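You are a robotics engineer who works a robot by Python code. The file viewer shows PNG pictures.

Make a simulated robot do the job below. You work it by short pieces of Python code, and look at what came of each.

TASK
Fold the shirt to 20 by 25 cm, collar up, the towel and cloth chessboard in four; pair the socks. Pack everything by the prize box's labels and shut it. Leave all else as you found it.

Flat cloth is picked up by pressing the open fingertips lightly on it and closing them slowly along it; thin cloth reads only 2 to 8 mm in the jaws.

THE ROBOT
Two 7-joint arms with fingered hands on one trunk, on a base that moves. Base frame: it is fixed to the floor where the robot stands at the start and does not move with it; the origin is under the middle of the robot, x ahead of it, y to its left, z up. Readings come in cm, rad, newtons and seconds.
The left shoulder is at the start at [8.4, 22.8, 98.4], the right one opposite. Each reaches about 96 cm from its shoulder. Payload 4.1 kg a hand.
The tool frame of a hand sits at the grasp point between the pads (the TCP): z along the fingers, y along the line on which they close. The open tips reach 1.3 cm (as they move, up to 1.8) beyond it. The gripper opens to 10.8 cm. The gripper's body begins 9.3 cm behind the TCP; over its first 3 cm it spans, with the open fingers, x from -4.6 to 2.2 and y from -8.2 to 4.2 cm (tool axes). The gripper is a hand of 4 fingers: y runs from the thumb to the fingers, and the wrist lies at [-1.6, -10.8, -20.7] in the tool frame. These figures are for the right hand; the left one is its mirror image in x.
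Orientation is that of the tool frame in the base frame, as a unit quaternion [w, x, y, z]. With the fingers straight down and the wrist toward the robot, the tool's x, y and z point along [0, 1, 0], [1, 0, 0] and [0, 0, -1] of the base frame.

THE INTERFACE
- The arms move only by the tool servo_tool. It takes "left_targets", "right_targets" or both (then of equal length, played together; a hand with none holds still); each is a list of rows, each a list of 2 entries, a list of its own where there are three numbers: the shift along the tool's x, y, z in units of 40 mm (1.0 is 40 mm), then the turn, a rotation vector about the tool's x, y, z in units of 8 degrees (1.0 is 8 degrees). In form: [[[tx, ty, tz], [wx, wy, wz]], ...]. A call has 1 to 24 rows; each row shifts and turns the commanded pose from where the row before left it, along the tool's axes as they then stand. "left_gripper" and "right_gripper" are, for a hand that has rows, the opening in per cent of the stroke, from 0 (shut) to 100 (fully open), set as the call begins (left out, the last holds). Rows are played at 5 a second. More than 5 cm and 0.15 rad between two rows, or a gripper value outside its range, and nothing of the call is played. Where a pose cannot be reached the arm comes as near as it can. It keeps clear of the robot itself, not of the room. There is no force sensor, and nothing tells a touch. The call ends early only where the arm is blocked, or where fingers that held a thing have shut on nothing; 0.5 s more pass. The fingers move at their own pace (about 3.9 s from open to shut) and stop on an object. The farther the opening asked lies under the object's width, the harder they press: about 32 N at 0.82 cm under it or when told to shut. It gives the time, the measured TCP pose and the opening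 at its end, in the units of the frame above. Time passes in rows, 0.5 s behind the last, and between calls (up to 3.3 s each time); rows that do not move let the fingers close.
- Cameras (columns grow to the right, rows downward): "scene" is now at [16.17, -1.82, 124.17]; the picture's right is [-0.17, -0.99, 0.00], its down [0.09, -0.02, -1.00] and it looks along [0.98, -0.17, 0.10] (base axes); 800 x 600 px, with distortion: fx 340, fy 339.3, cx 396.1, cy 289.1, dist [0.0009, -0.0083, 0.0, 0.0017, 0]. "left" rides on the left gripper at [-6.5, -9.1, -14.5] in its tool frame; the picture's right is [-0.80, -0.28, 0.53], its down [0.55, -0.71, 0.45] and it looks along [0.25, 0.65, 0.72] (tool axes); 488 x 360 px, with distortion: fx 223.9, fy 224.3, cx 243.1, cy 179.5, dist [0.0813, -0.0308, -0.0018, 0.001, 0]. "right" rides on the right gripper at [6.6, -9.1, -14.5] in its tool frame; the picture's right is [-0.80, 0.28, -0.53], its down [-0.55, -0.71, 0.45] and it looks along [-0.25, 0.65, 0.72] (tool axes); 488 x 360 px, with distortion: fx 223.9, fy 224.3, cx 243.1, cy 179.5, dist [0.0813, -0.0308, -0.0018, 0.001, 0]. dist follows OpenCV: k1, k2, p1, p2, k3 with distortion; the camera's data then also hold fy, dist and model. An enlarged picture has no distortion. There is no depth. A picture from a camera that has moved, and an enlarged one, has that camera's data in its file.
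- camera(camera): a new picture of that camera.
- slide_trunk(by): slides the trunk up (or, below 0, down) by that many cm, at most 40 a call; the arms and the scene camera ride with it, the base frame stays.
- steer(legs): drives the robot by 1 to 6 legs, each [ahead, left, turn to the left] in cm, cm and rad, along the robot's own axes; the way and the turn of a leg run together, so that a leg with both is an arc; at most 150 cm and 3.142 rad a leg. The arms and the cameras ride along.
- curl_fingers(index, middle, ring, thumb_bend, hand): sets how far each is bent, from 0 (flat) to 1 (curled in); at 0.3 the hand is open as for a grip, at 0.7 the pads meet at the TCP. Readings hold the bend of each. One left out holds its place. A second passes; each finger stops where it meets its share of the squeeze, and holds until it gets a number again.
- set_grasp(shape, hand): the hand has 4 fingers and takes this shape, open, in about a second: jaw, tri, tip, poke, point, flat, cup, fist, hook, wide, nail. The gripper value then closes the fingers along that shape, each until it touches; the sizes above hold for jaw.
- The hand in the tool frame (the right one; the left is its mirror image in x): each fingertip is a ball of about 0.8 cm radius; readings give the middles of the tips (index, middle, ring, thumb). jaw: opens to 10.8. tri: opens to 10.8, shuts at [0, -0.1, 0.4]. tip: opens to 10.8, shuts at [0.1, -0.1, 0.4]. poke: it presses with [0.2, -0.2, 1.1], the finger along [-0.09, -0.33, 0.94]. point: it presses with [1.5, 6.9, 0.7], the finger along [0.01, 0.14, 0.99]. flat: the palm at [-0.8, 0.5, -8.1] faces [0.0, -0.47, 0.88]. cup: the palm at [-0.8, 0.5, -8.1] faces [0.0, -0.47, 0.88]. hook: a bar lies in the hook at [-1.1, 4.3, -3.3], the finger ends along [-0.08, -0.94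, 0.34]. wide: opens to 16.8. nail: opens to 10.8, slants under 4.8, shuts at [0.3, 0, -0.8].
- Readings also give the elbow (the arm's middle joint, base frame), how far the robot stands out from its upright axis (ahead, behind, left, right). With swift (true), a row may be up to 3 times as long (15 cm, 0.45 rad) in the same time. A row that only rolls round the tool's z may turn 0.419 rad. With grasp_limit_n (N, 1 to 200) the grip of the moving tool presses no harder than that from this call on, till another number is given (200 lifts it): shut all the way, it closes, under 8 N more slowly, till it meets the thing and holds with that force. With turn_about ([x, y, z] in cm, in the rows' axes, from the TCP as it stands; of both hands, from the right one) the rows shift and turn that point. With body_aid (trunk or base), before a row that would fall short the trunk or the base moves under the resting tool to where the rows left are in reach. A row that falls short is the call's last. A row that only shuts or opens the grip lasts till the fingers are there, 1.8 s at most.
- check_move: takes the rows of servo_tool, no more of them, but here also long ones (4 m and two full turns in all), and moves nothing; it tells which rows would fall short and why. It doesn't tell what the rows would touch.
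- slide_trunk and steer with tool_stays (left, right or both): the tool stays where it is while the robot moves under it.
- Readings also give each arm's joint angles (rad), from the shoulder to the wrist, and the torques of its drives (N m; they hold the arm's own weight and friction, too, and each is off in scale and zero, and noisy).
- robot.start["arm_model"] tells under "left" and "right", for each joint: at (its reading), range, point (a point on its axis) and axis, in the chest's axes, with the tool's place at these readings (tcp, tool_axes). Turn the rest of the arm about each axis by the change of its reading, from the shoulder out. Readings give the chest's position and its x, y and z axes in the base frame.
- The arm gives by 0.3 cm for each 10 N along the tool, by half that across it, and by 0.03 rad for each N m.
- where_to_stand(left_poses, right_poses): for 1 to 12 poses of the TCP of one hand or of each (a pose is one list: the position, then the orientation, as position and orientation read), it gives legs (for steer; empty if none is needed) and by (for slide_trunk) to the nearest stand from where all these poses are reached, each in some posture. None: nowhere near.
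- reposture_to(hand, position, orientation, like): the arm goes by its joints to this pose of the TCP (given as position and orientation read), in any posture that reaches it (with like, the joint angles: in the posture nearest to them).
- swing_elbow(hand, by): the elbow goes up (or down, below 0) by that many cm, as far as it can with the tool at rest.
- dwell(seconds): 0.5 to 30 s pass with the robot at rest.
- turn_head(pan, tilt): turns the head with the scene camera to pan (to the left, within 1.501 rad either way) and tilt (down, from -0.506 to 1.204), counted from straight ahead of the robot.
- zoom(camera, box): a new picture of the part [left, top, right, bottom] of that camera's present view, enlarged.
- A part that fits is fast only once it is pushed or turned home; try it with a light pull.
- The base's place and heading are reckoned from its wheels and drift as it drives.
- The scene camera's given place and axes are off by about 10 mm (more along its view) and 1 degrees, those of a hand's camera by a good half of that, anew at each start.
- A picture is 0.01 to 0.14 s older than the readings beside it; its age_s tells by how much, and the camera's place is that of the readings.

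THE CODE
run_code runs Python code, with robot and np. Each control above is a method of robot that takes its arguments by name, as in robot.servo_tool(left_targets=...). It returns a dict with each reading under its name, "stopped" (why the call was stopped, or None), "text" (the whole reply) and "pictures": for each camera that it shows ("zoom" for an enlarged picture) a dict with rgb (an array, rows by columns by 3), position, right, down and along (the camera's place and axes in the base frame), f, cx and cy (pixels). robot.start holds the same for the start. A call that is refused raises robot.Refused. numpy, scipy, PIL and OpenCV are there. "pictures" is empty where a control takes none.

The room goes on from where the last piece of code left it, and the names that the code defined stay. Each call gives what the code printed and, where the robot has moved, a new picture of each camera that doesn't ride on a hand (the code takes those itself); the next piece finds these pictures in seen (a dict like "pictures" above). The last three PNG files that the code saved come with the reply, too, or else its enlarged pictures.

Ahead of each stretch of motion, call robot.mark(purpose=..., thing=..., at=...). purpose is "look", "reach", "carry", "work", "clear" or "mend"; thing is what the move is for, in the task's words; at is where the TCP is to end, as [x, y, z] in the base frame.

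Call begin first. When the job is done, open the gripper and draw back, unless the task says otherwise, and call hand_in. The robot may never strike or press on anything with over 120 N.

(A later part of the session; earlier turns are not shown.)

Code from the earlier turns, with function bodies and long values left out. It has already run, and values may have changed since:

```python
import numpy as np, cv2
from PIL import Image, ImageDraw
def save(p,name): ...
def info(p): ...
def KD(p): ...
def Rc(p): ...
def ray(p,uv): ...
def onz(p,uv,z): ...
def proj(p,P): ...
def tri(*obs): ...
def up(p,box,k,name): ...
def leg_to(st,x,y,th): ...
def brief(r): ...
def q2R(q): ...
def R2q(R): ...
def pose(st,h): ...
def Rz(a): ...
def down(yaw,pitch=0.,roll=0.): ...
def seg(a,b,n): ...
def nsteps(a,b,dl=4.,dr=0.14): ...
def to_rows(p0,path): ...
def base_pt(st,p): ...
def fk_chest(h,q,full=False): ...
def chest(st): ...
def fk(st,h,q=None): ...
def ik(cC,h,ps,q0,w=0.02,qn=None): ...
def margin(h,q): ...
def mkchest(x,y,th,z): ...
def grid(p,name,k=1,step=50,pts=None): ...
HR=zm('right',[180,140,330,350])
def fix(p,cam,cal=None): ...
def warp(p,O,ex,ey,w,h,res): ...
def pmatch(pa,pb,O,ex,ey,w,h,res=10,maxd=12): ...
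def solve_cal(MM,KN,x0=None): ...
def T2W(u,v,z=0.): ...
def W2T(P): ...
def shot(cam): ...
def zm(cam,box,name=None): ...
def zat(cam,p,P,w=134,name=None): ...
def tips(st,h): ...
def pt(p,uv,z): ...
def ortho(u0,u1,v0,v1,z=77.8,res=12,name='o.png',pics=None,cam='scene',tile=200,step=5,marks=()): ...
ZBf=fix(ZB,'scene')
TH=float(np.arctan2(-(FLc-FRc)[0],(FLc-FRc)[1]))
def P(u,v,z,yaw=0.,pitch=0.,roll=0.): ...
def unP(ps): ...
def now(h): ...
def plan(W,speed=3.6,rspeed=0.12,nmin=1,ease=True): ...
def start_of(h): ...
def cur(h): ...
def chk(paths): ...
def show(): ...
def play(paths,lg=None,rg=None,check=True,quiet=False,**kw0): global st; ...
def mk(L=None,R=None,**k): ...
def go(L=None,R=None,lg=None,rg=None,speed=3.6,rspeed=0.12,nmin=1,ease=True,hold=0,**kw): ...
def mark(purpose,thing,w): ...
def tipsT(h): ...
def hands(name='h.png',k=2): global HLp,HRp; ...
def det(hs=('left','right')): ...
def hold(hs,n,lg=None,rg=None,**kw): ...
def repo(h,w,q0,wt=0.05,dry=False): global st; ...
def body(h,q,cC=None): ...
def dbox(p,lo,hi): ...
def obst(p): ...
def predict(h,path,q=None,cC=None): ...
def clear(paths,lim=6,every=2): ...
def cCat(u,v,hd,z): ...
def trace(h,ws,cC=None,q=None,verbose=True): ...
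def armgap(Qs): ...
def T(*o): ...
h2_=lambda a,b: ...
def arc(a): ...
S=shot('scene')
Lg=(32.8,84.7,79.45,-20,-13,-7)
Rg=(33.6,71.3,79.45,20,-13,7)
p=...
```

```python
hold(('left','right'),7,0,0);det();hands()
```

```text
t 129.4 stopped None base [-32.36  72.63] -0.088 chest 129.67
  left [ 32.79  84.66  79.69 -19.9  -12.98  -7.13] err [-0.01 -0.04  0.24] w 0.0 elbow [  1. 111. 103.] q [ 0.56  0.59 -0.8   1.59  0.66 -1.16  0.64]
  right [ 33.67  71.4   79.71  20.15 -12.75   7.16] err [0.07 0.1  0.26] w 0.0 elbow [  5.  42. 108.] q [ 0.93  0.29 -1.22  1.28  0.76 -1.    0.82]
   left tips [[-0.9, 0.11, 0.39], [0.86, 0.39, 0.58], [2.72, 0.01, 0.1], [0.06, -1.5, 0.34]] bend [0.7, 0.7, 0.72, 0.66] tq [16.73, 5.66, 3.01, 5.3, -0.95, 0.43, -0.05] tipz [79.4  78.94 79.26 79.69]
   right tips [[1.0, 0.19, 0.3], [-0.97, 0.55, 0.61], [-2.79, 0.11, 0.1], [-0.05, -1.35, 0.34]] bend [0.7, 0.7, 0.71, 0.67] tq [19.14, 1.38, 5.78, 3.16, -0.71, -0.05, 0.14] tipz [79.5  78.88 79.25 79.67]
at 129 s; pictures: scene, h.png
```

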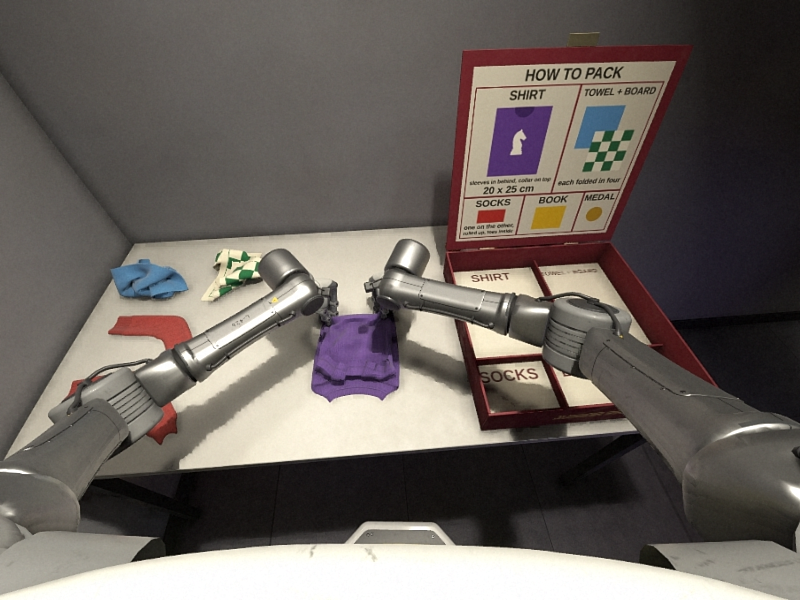

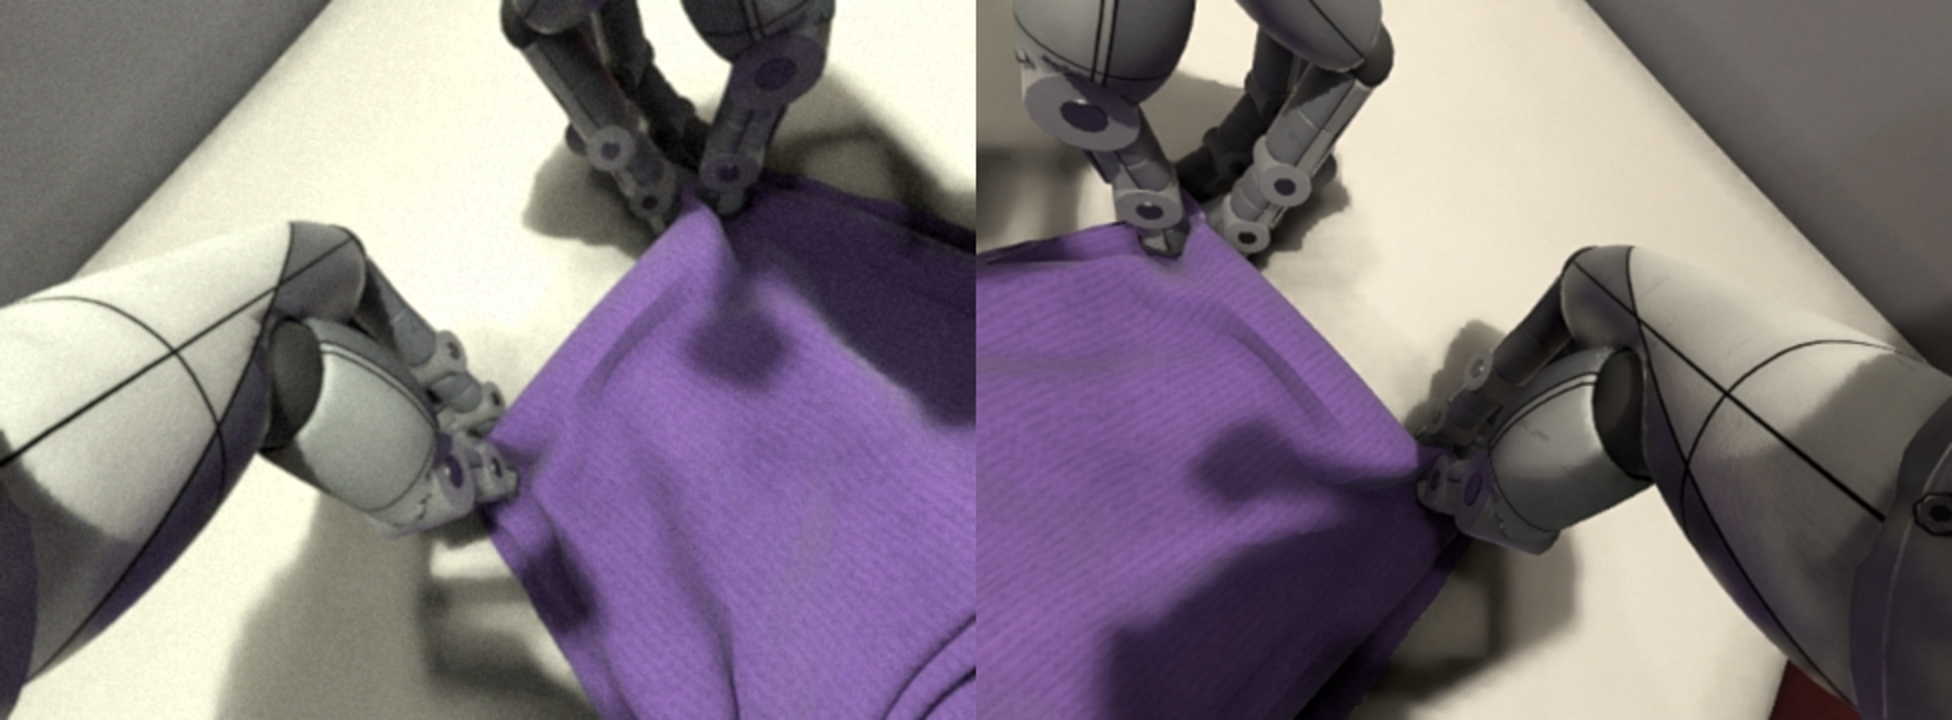

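```python
mark('carry','shirt',(44,45.6,110))
p=mk(L=[(32,84.8,84,-20,-13,-7),(28,84.8,96,-20,-8,-7),(29,83,112,-20,0,-7)],R=[(32.6,71.2,84,20,-13,7),(28.3,71.2,96,20,-8,7),(29,69.3,112,20,0,7)],speed=2.8);print(len(p['left']),chk(p));armgap(clear(p))
play({h:x[:5] for h,x in p.items()});hands()
```

```text
13 (True, 'every row is in reach')
 clear left {} end q [ 0.78  0.79 -0.53  2.23  0.86 -1.63  0.92] min margin 0.29
 clear right {} end q [ 1.13  0.61 -0.94  2.04  0.86 -1.46  1.08] min margin 0.48
 arm gap (3.3, 'cam', 'cam', 0)
t 130.9 stopped None base [-32.36  72.63] -0.088 chest 129.6
  left [ 29.07  84.81  91.39 -19.73 -10.34  -6.94] err [-0.02  0.01  0.05] w 0.0 elbow [  1. 115. 106.] q [ 0.56  0.72 -0.72  1.98  0.69 -1.39  0.79]
  right [ 29.4   71.23  91.38  19.7  -10.35   6.85] err [-0.03  0.03  0.04] w 0.0 elbow [  5.  36. 111.] q [ 0.96  0.45 -1.15  1.73  0.73 -1.26  1.01]
at 132 s; pictures: scene, h.png
```

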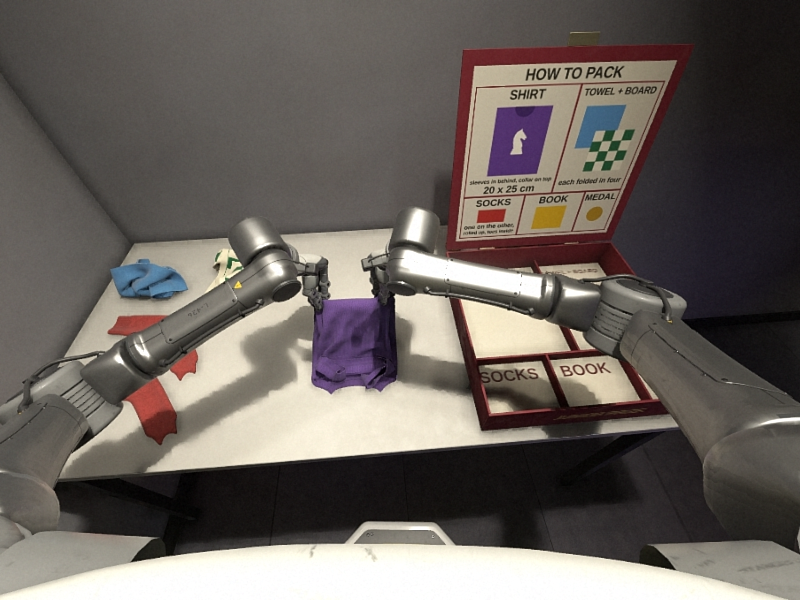

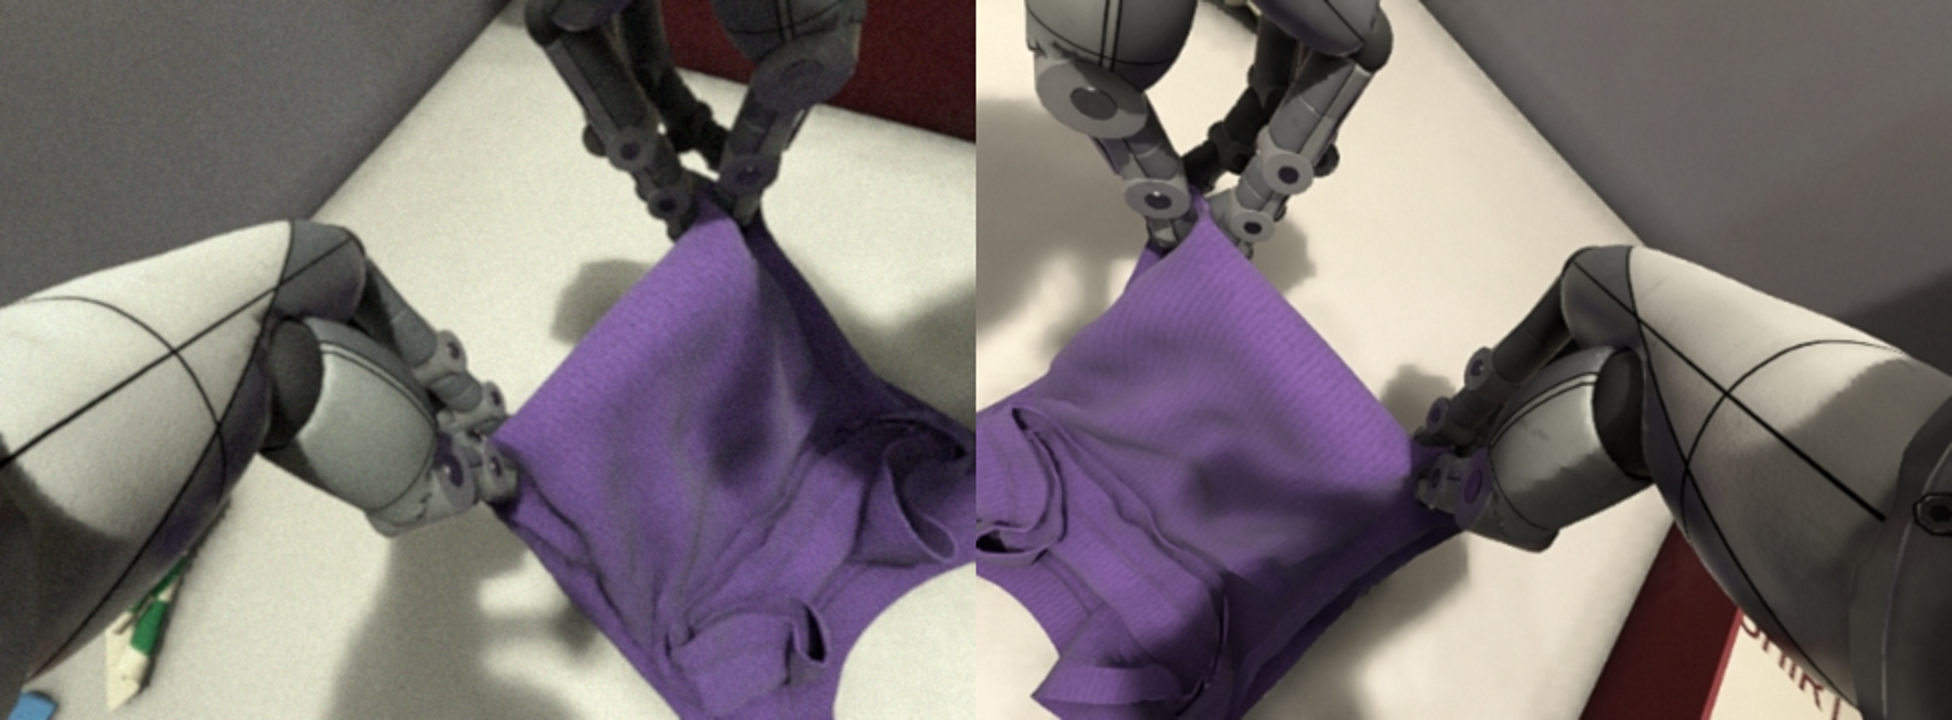

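```python
play({h:x[5:] for h,x in p.items()});hands()
S=shot('scene');Za=zat('scene',S,T2W(29,76,100),200,'z1.png')
```

```text
t 134.1 stopped None base [-32.36  72.63] -0.088 chest 129.6
  left [ 29.01  82.91 112.01 -19.66   0.01  -7.1 ] err [ 0.01 -0.09  0.01] w 0.0 elbow [  6. 116. 114.] q [ 0.78  0.8  -0.53  2.25  0.87 -1.64  0.94]
  right [ 29.01  69.25 112.02  19.76   0.13   6.92] err [ 0.01 -0.05  0.02] w 0.0 elbow [  8.  32. 120.] q [ 1.14  0.62 -0.95  2.06  0.86 -1.46  1.11]
at 136 s; pictures: scene, h.png, z1.png
```

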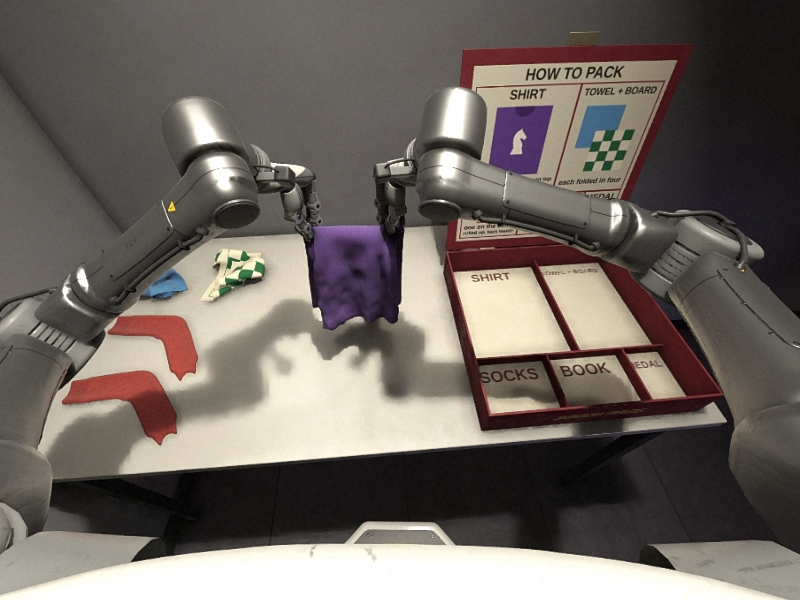

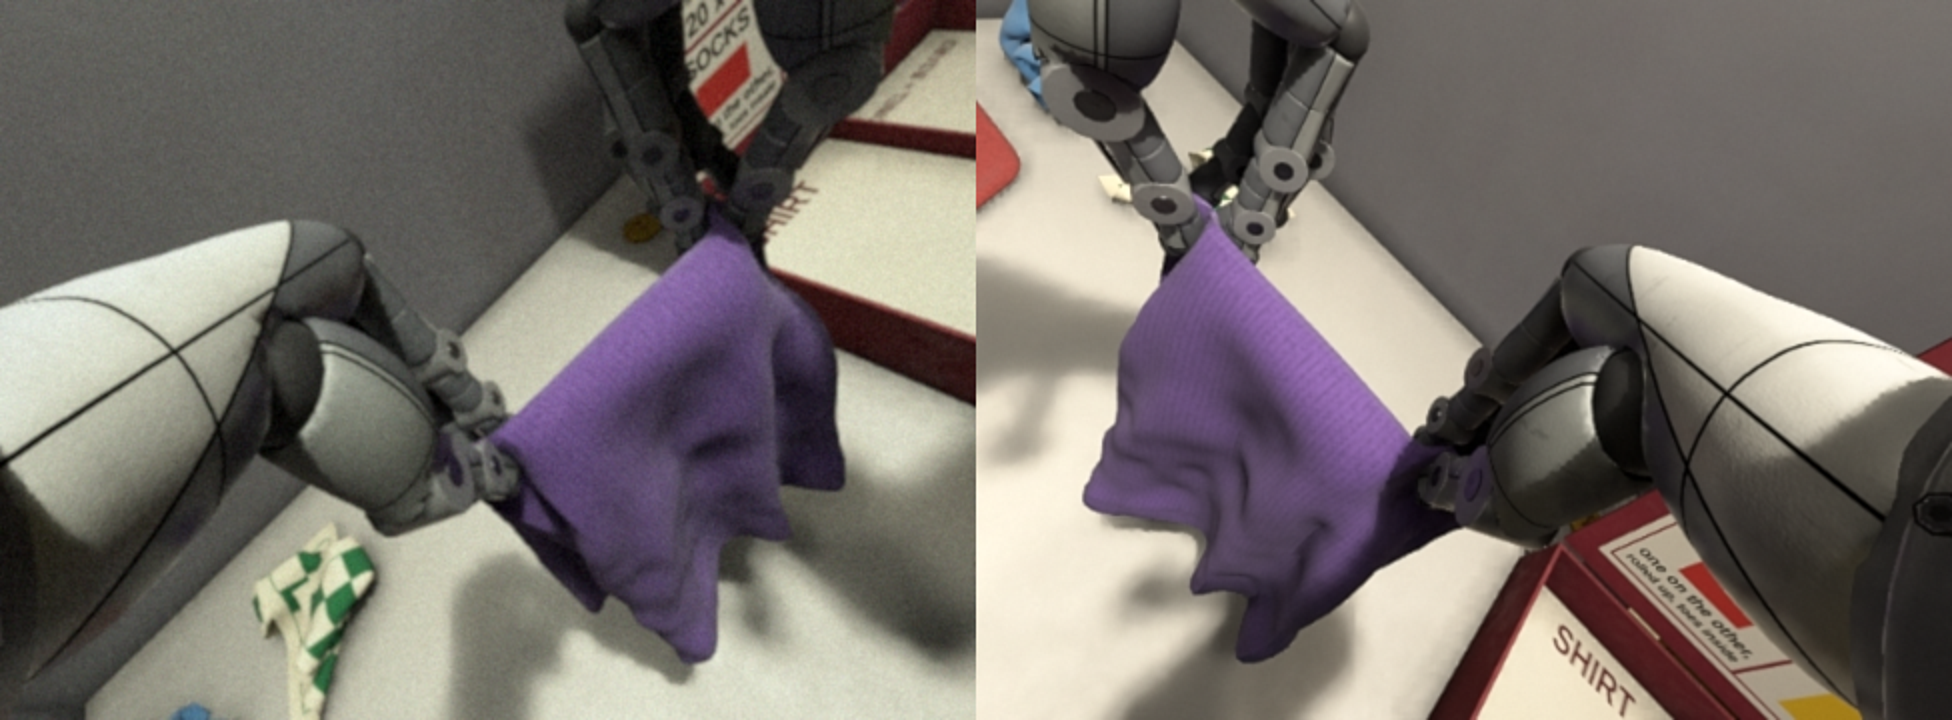

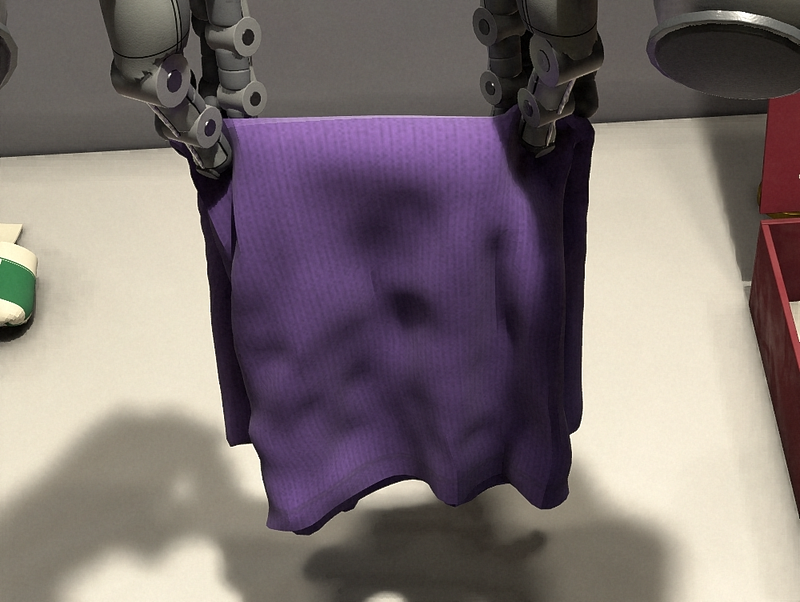

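```python
hands()
Zb=zat('scene',S,T2W(29,76,100),200,'z1.png')
print(T((Za,(268,527)),(HRp,(56,250)),(HLp,(347,328))))
for uv in((268,527),(310,533),(455,505),(560,507),(230,445),(575,432)):
    o=W2T(Za['position']);d=Rz(-TH).apply(ray(Za,uv)[0]);print(uv,[ (o+d*(u-o[0])/d[0]).round(1) for u in(25,27,30)])
```

```text
(array([21.3 , 83.45, 91.47]), array([0.53, 0.59, 0.08]))
(268, 527) [array([25. , 85. , 86.5]), array([27. , 85.7, 83.6]), array([30. , 86.6, 79.3])]
(310, 533) [array([25. , 82.8, 85.6]), array([27. , 83.3, 82.7]), array([30. , 84.1, 78.3])]
(455, 505) [array([25. , 74.3, 87.4]), array([27. , 74.5, 84.5]), array([30. , 74.7, 80.3])]
(560, 507) [array([25. , 68.4, 86.5]), array([27. , 68.2, 83.6]), array([30. , 68. , 79.2])]
(230, 445) [array([25. , 85.7, 94.3]), array([27. , 86.3, 91.7]), array([30. , 87.3, 87.9])]
(575, 432) [array([25. , 67.5, 93.4]), array([27. , 67.3, 90.8]), array([30. , 67.1, 86.9])]
at 136 s; pictures: h.png, z1.png
```

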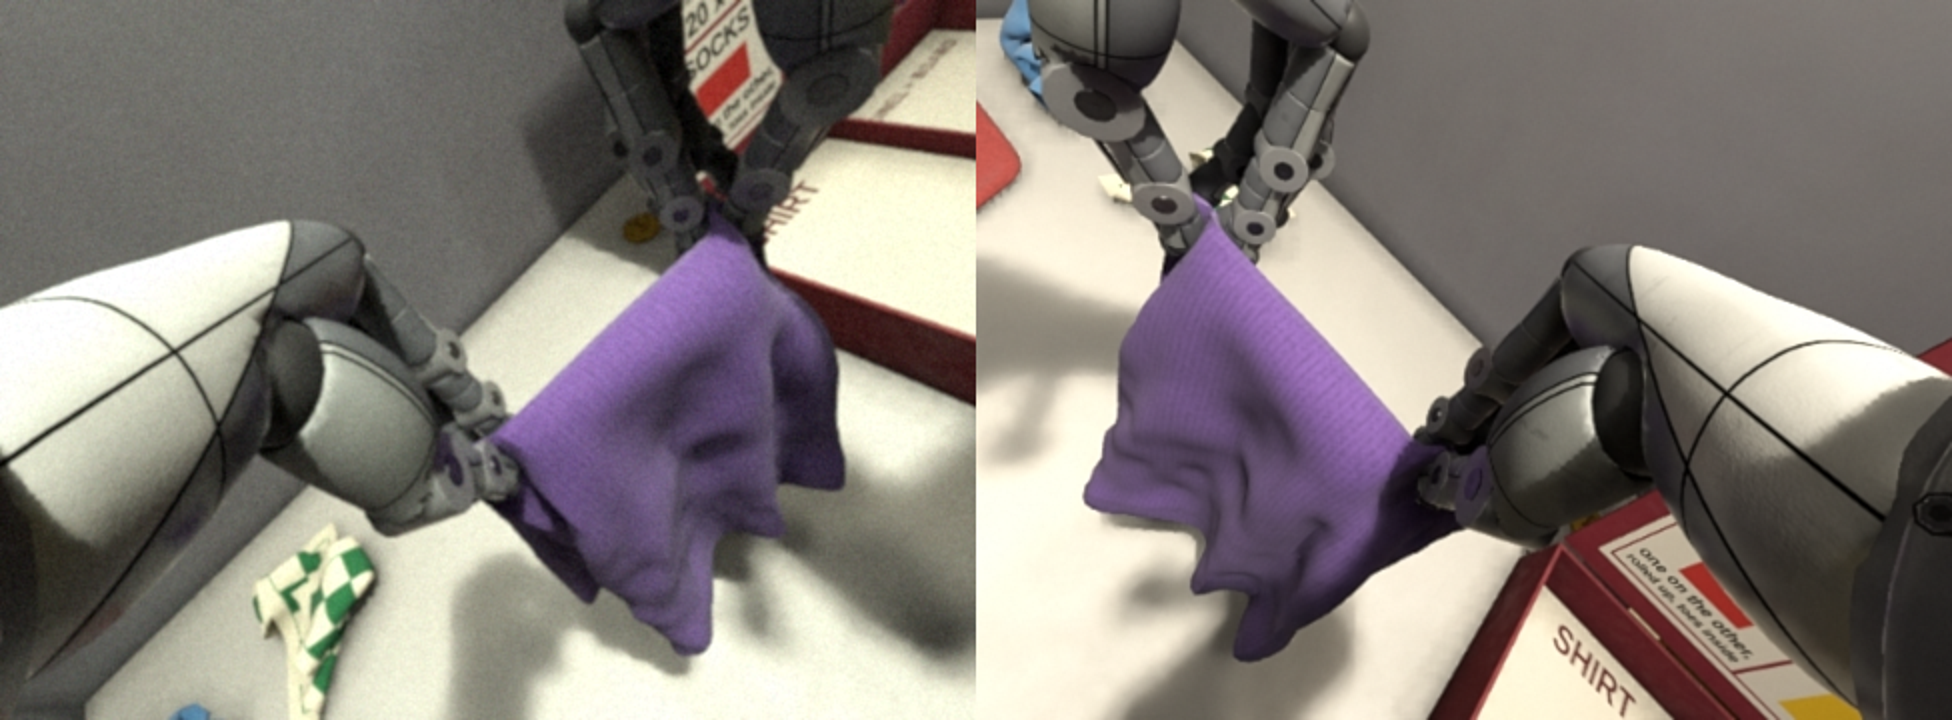

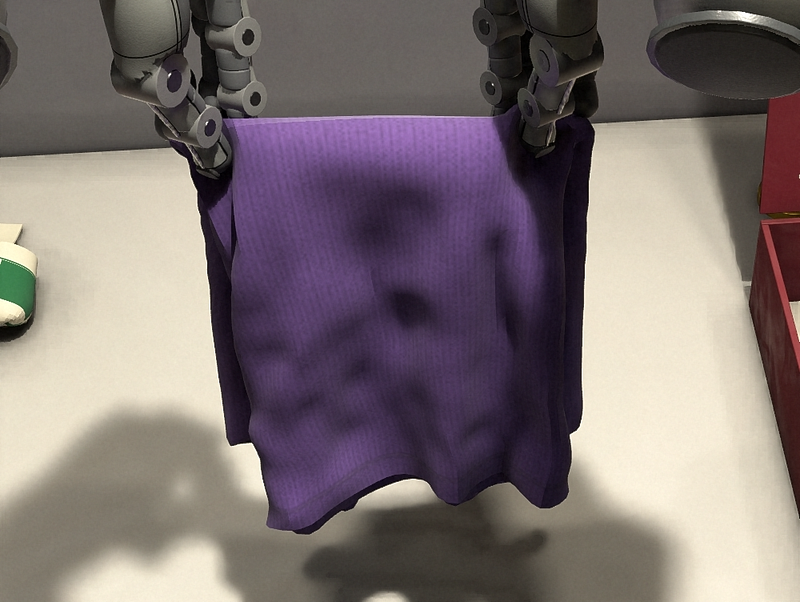

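```python
print('hem R',T((Zb,(562,505)),(HRp,(134.5,329)),(HLp,(420,244))))
print('hem mid',T((Zb,(455,502)),(HRp,(111,294)),(HLp,(388,267))))
print('hem L',T((Zb,(268,527)),(HRp,(56,250)),(HLp,(346,326))))
print('chest L',T((Zb,(230,445)),(HLp,(297,300))))
Zl=zm('left',[230,100,450,345]);Zr=zm('right',[40,100,260,345])
Image.fromarray(np.hstack([Zl['rgb'],Zr['rgb']])).resize((1952,720),Image.BICUBIC).save('z3.png')
```

```text
hem R (array([21.71, 68.9 , 90.97]), array([0.52, 0.05, 0.51]))
hem mid (array([22.28, 74.2 , 91.4 ]), array([0.12, 0.09, 0.17]))
hem L (array([21.39, 83.44, 91.39]), array([0.55, 0.58, 0.07]))
chest L (array([27.22, 86.17, 91.49]), array([0.22, 0.22]))
at 136 s; pictures: z3.png
```

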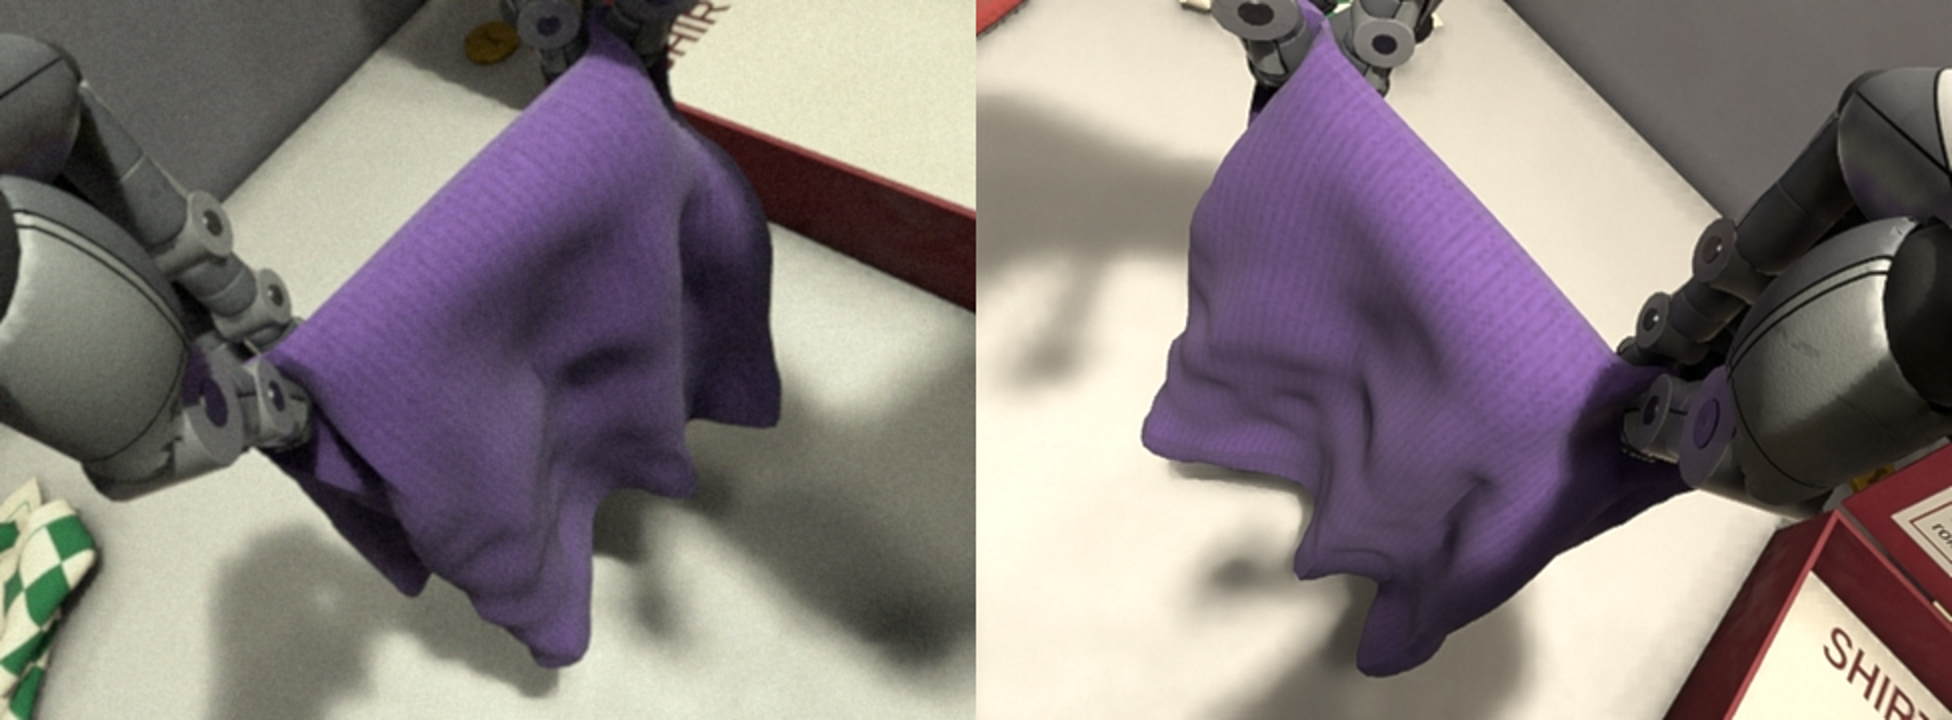

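```python
p=mk(L=[(36,66,115,-20,12,-7),(42,47,113,-20,26,-7),(45,45.8,107,-20,28,-7)],R=[(36,52.3,115,20,12,7),(42,33.3,113,20,26,7),(45,32.1,107,20,28,7)],speed=3.0);print(len(p['left']),chk(p));armgap(clear(p))
play(p);hands()
S=shot('scene');Za=zat('scene',S,T2W(40,39,92),200,'z1.png')
```

```text
17 (True, 'every row is in reach')
 clear left {} end q [ 1.13  0.06 -1.01  1.13  0.04 -0.91  1.22] min margin 0.3
 clear right {} end q [ 0.77  1.01 -0.63  1.5   1.34 -0.55 -0.01] min margin 0.47
 arm gap (6.3, 'cam', 'cam', 0)
t 140.7 stopped None base [-32.36  72.63] -0.088 chest 129.68
  left [ 45.02  45.78 106.89 -19.86  27.88  -6.85] err [ 0.02 -0.02 -0.11] w 0.0 elbow [ 11.  85. 114.] q [ 1.12  0.06 -1.    1.16  0.03 -0.93  1.2 ]
  right [ 45.    31.97 107.04  20.04  28.     7.04] err [ 0.   -0.13  0.04] w 0.0 elbow [ -6.  18. 118.] q [ 0.77  1.02 -0.64  1.52  1.33 -0.54  0.01]
at 141 s; pictures: scene, h.png, z1.png
```

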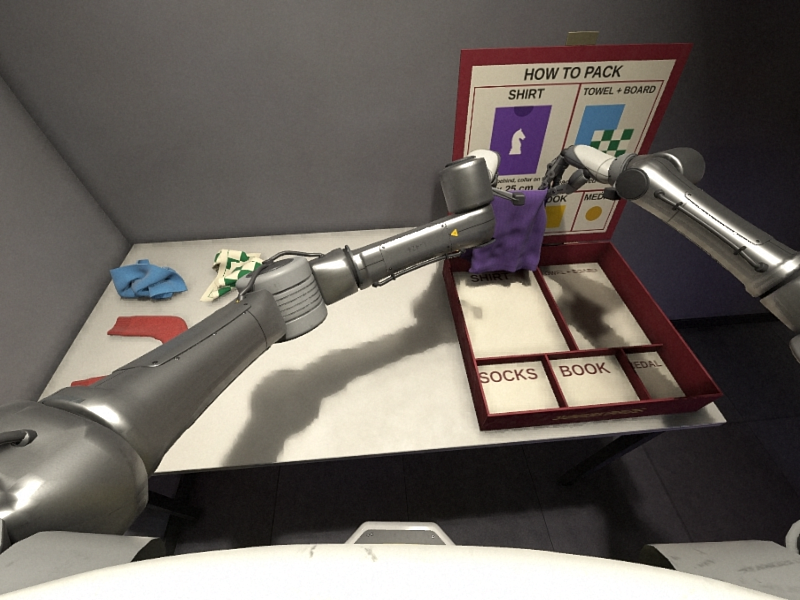

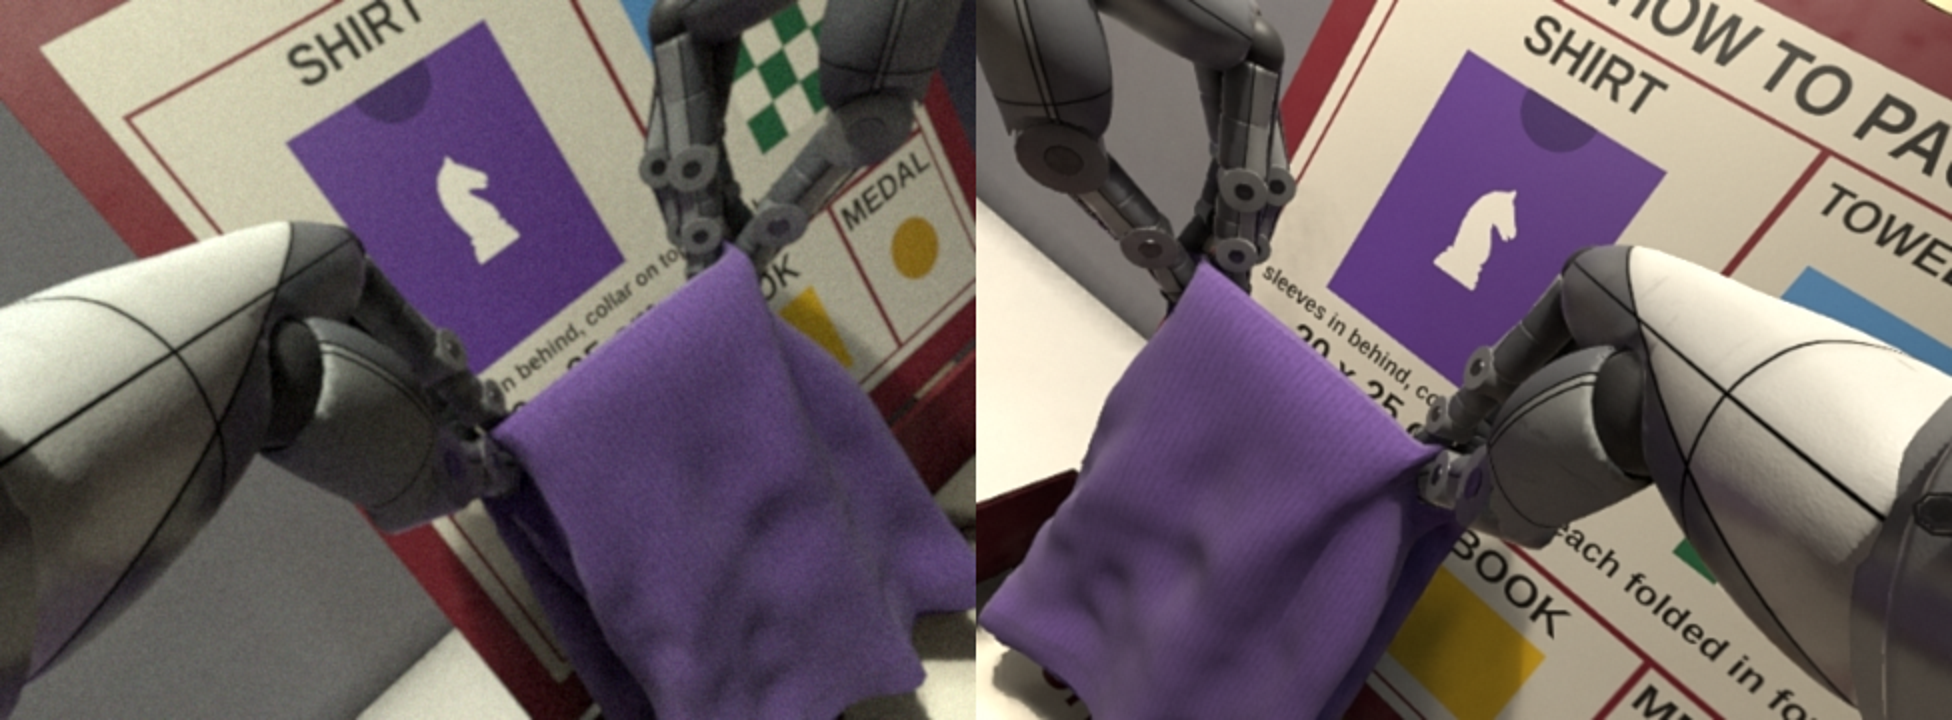

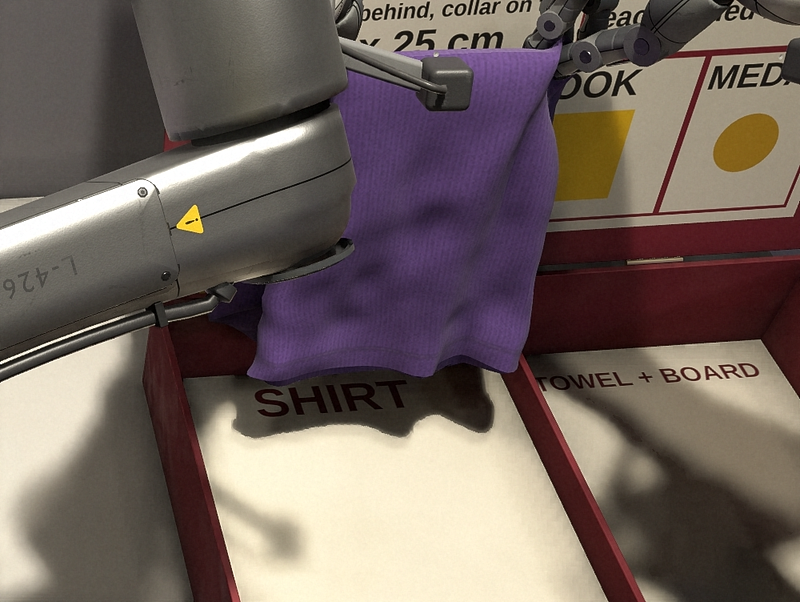

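```python
print('hem L',T((Za,(249,373)),(HRp,(2,310))))
print('hem mid',T((Za,(432,374)),(HLp,(459,342))))
print('hem R~',T((Za,(505,368)),(HLp,(487,303))))
for uv in((210,318),(250,335)):
    o=W2T(Za['position']);d=Rz(-TH).apply(ray(Za,uv)[0]);print(uv,[ (o+d*(u-o[0])/d[0]).round(1) for u in(43,45,47)])
```

```text
hem L (array([41.08, 47.01, 84.6 ]), array([0.5, 0.5]))
hem mid (array([39.2 , 36.17, 86.1 ]), array([0.32, 0.32]))
hem R~ (array([39.82, 30.88, 85.42]), array([0.3, 0.3]))
(210, 318) [array([43. , 50.1, 88.7]), array([45. , 49.4, 86.7]), array([47. , 48.8, 84.7])]
(250, 335) [array([43. , 47.2, 86.9]), array([45. , 46.4, 84.8]), array([47. , 45.6, 82.8])]
at 141 s; pictures: none, as the robot has not moved
```

```python
W=[(45.8,104,28),(47.8,100.3,30),(42.5,99.3,30),(37,95.8,27),(31,90.7,22),(25.5,86,17),(21.3,82.9,13)]
p=mk(L=[(u,45.6,z,-20,pc,-7) for u,z,pc in W],R=[(u,31.9,z,20,pc,7) for u,z,pc in W],speed=2.6);print(len(p['left']),chk(p));armgap(clear(p,every=1))
print([unP(x)[[0,2]] for x in p['left']])
mark('carry','shirt',(21.3,45.6,82.9))
n=9
play({h:x[:n] for h,x in p.items()});hands()
Za=zat('scene',S,T2W(38,39,85),200,'z1.png')
```

```text
17 (True, 'every row is in reach')
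 clear left {('palm', 'lid'): (5.6, 2), ('thenar', 'box'): (2.2, 16), ('palm', 'box'): (3.8, 16), ('fore', 'box'): (5.2, 16)} end q [ 0.63 -0.04 -1.24  1.36 -0.23 -1.12  1.34] min margin 0.36
 clear right {('palm', 'lid'): (5.6, 2)} end q [ 0.11  1.02 -0.56  1.86  0.89 -0.49  0.17] min margin 0.66
 arm gap (8.4, 'cam', 'cam', 16)
[array([ 45.28, 105.68]), array([ 46.08, 103.36]), array([ 47.34, 101.23]), array([46.51, 99.86]), array([44.06, 99.59]), array([41.68, 98.99]), array([39.56, 97.74]), array([37.6 , 96.25]), array([35.64, 94.75]), array([33.77, 93.14]), array([31.93, 91.5 ]), array([30.06, 89.89]), array([28.21, 88.27]), array([26.33, 86.67]), array([24.39, 85.14]), array([22.41, 83.68]), array([21.3, 82.9])]
t 143.7 stopped None base [-32.36  72.63] -0.088 chest 129.7
  left [ 35.65  45.64  94.73 -19.89  26.18  -6.63] err [ 0.01  0.04 -0.02] w 0.0 elbow [  6.  87. 105.] q [ 0.85  0.02 -1.1   1.26 -0.23 -0.97  1.33]
  right [35.57 31.77 94.76 19.76 26.14  7.1 ] err [-0.08 -0.13  0.01] w 0.0 elbow [-15.  16. 112.] q [ 0.43  1.02 -0.6   1.7   1.11 -0.4   0.09]
at 145 s; pictures: scene, h.png, z1.png
```

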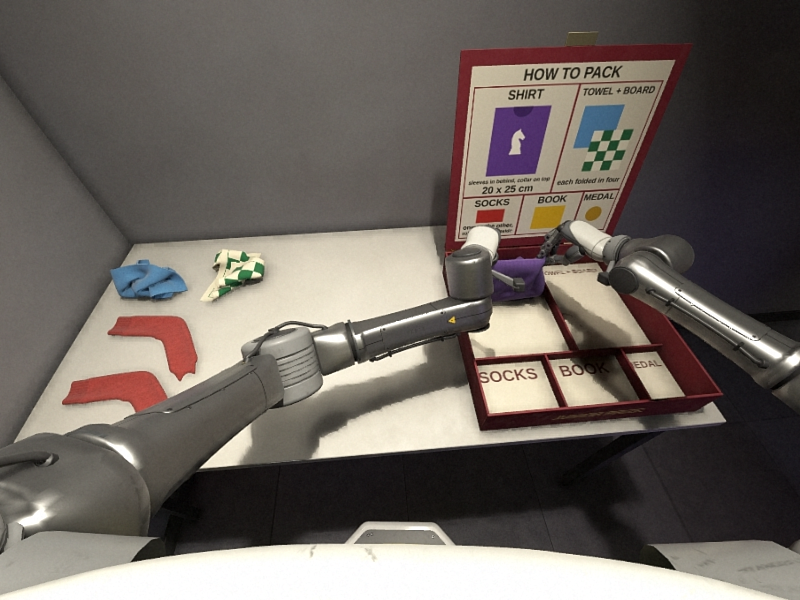

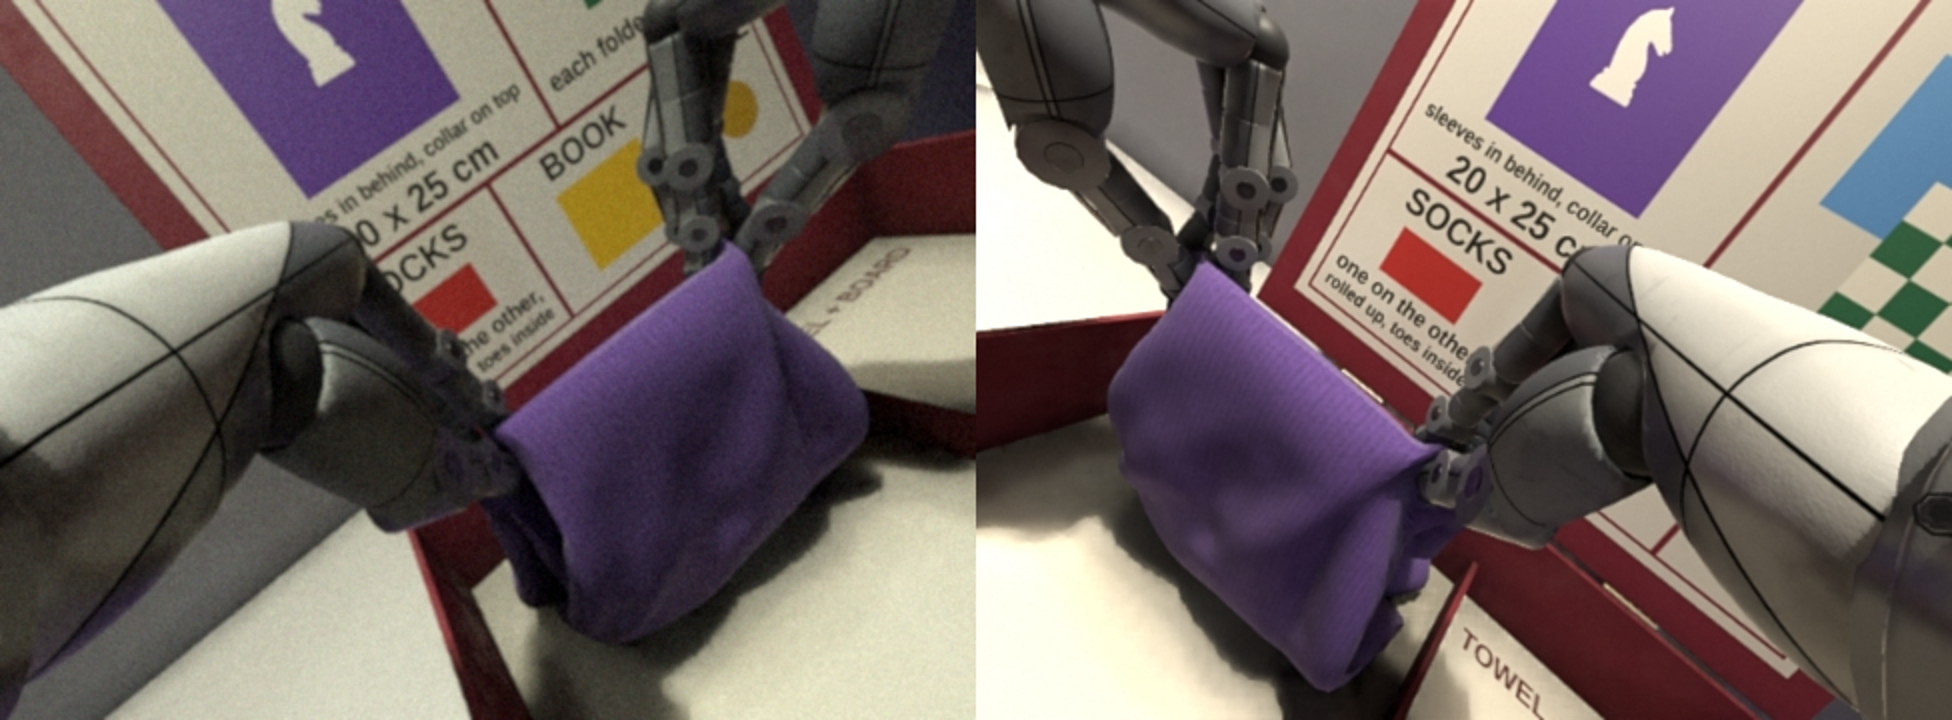

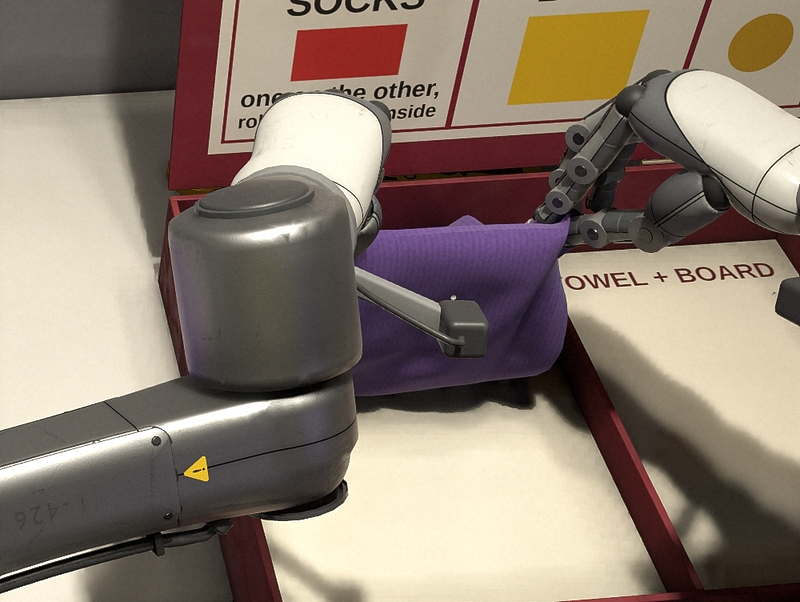

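```python
play({h:x[n:] for h,x in p.items()});hands()
Za=zat('scene',S,T2W(30,39,82),200,'z1.png')
```

```text
t 150.3 stopped None base [-32.36  72.63] -0.088 chest 129.73
  left [ 21.33  45.61  82.86 -20.06  13.05  -6.88] err [ 0.03  0.01 -0.04] w 0.0 elbow [  0.  88. 100.] q [ 0.67 -0.01 -1.3   1.37 -0.2  -1.13  1.41]
  right [21.33 31.86 82.86 20.09 13.18  7.16] err [ 0.03 -0.04 -0.04] w 0.0 elbow [-24.  16. 109.] q [ 0.12  1.04 -0.59  1.85  0.88 -0.46  0.2 ]
at 150 s; pictures: scene, h.png, z1.png
```

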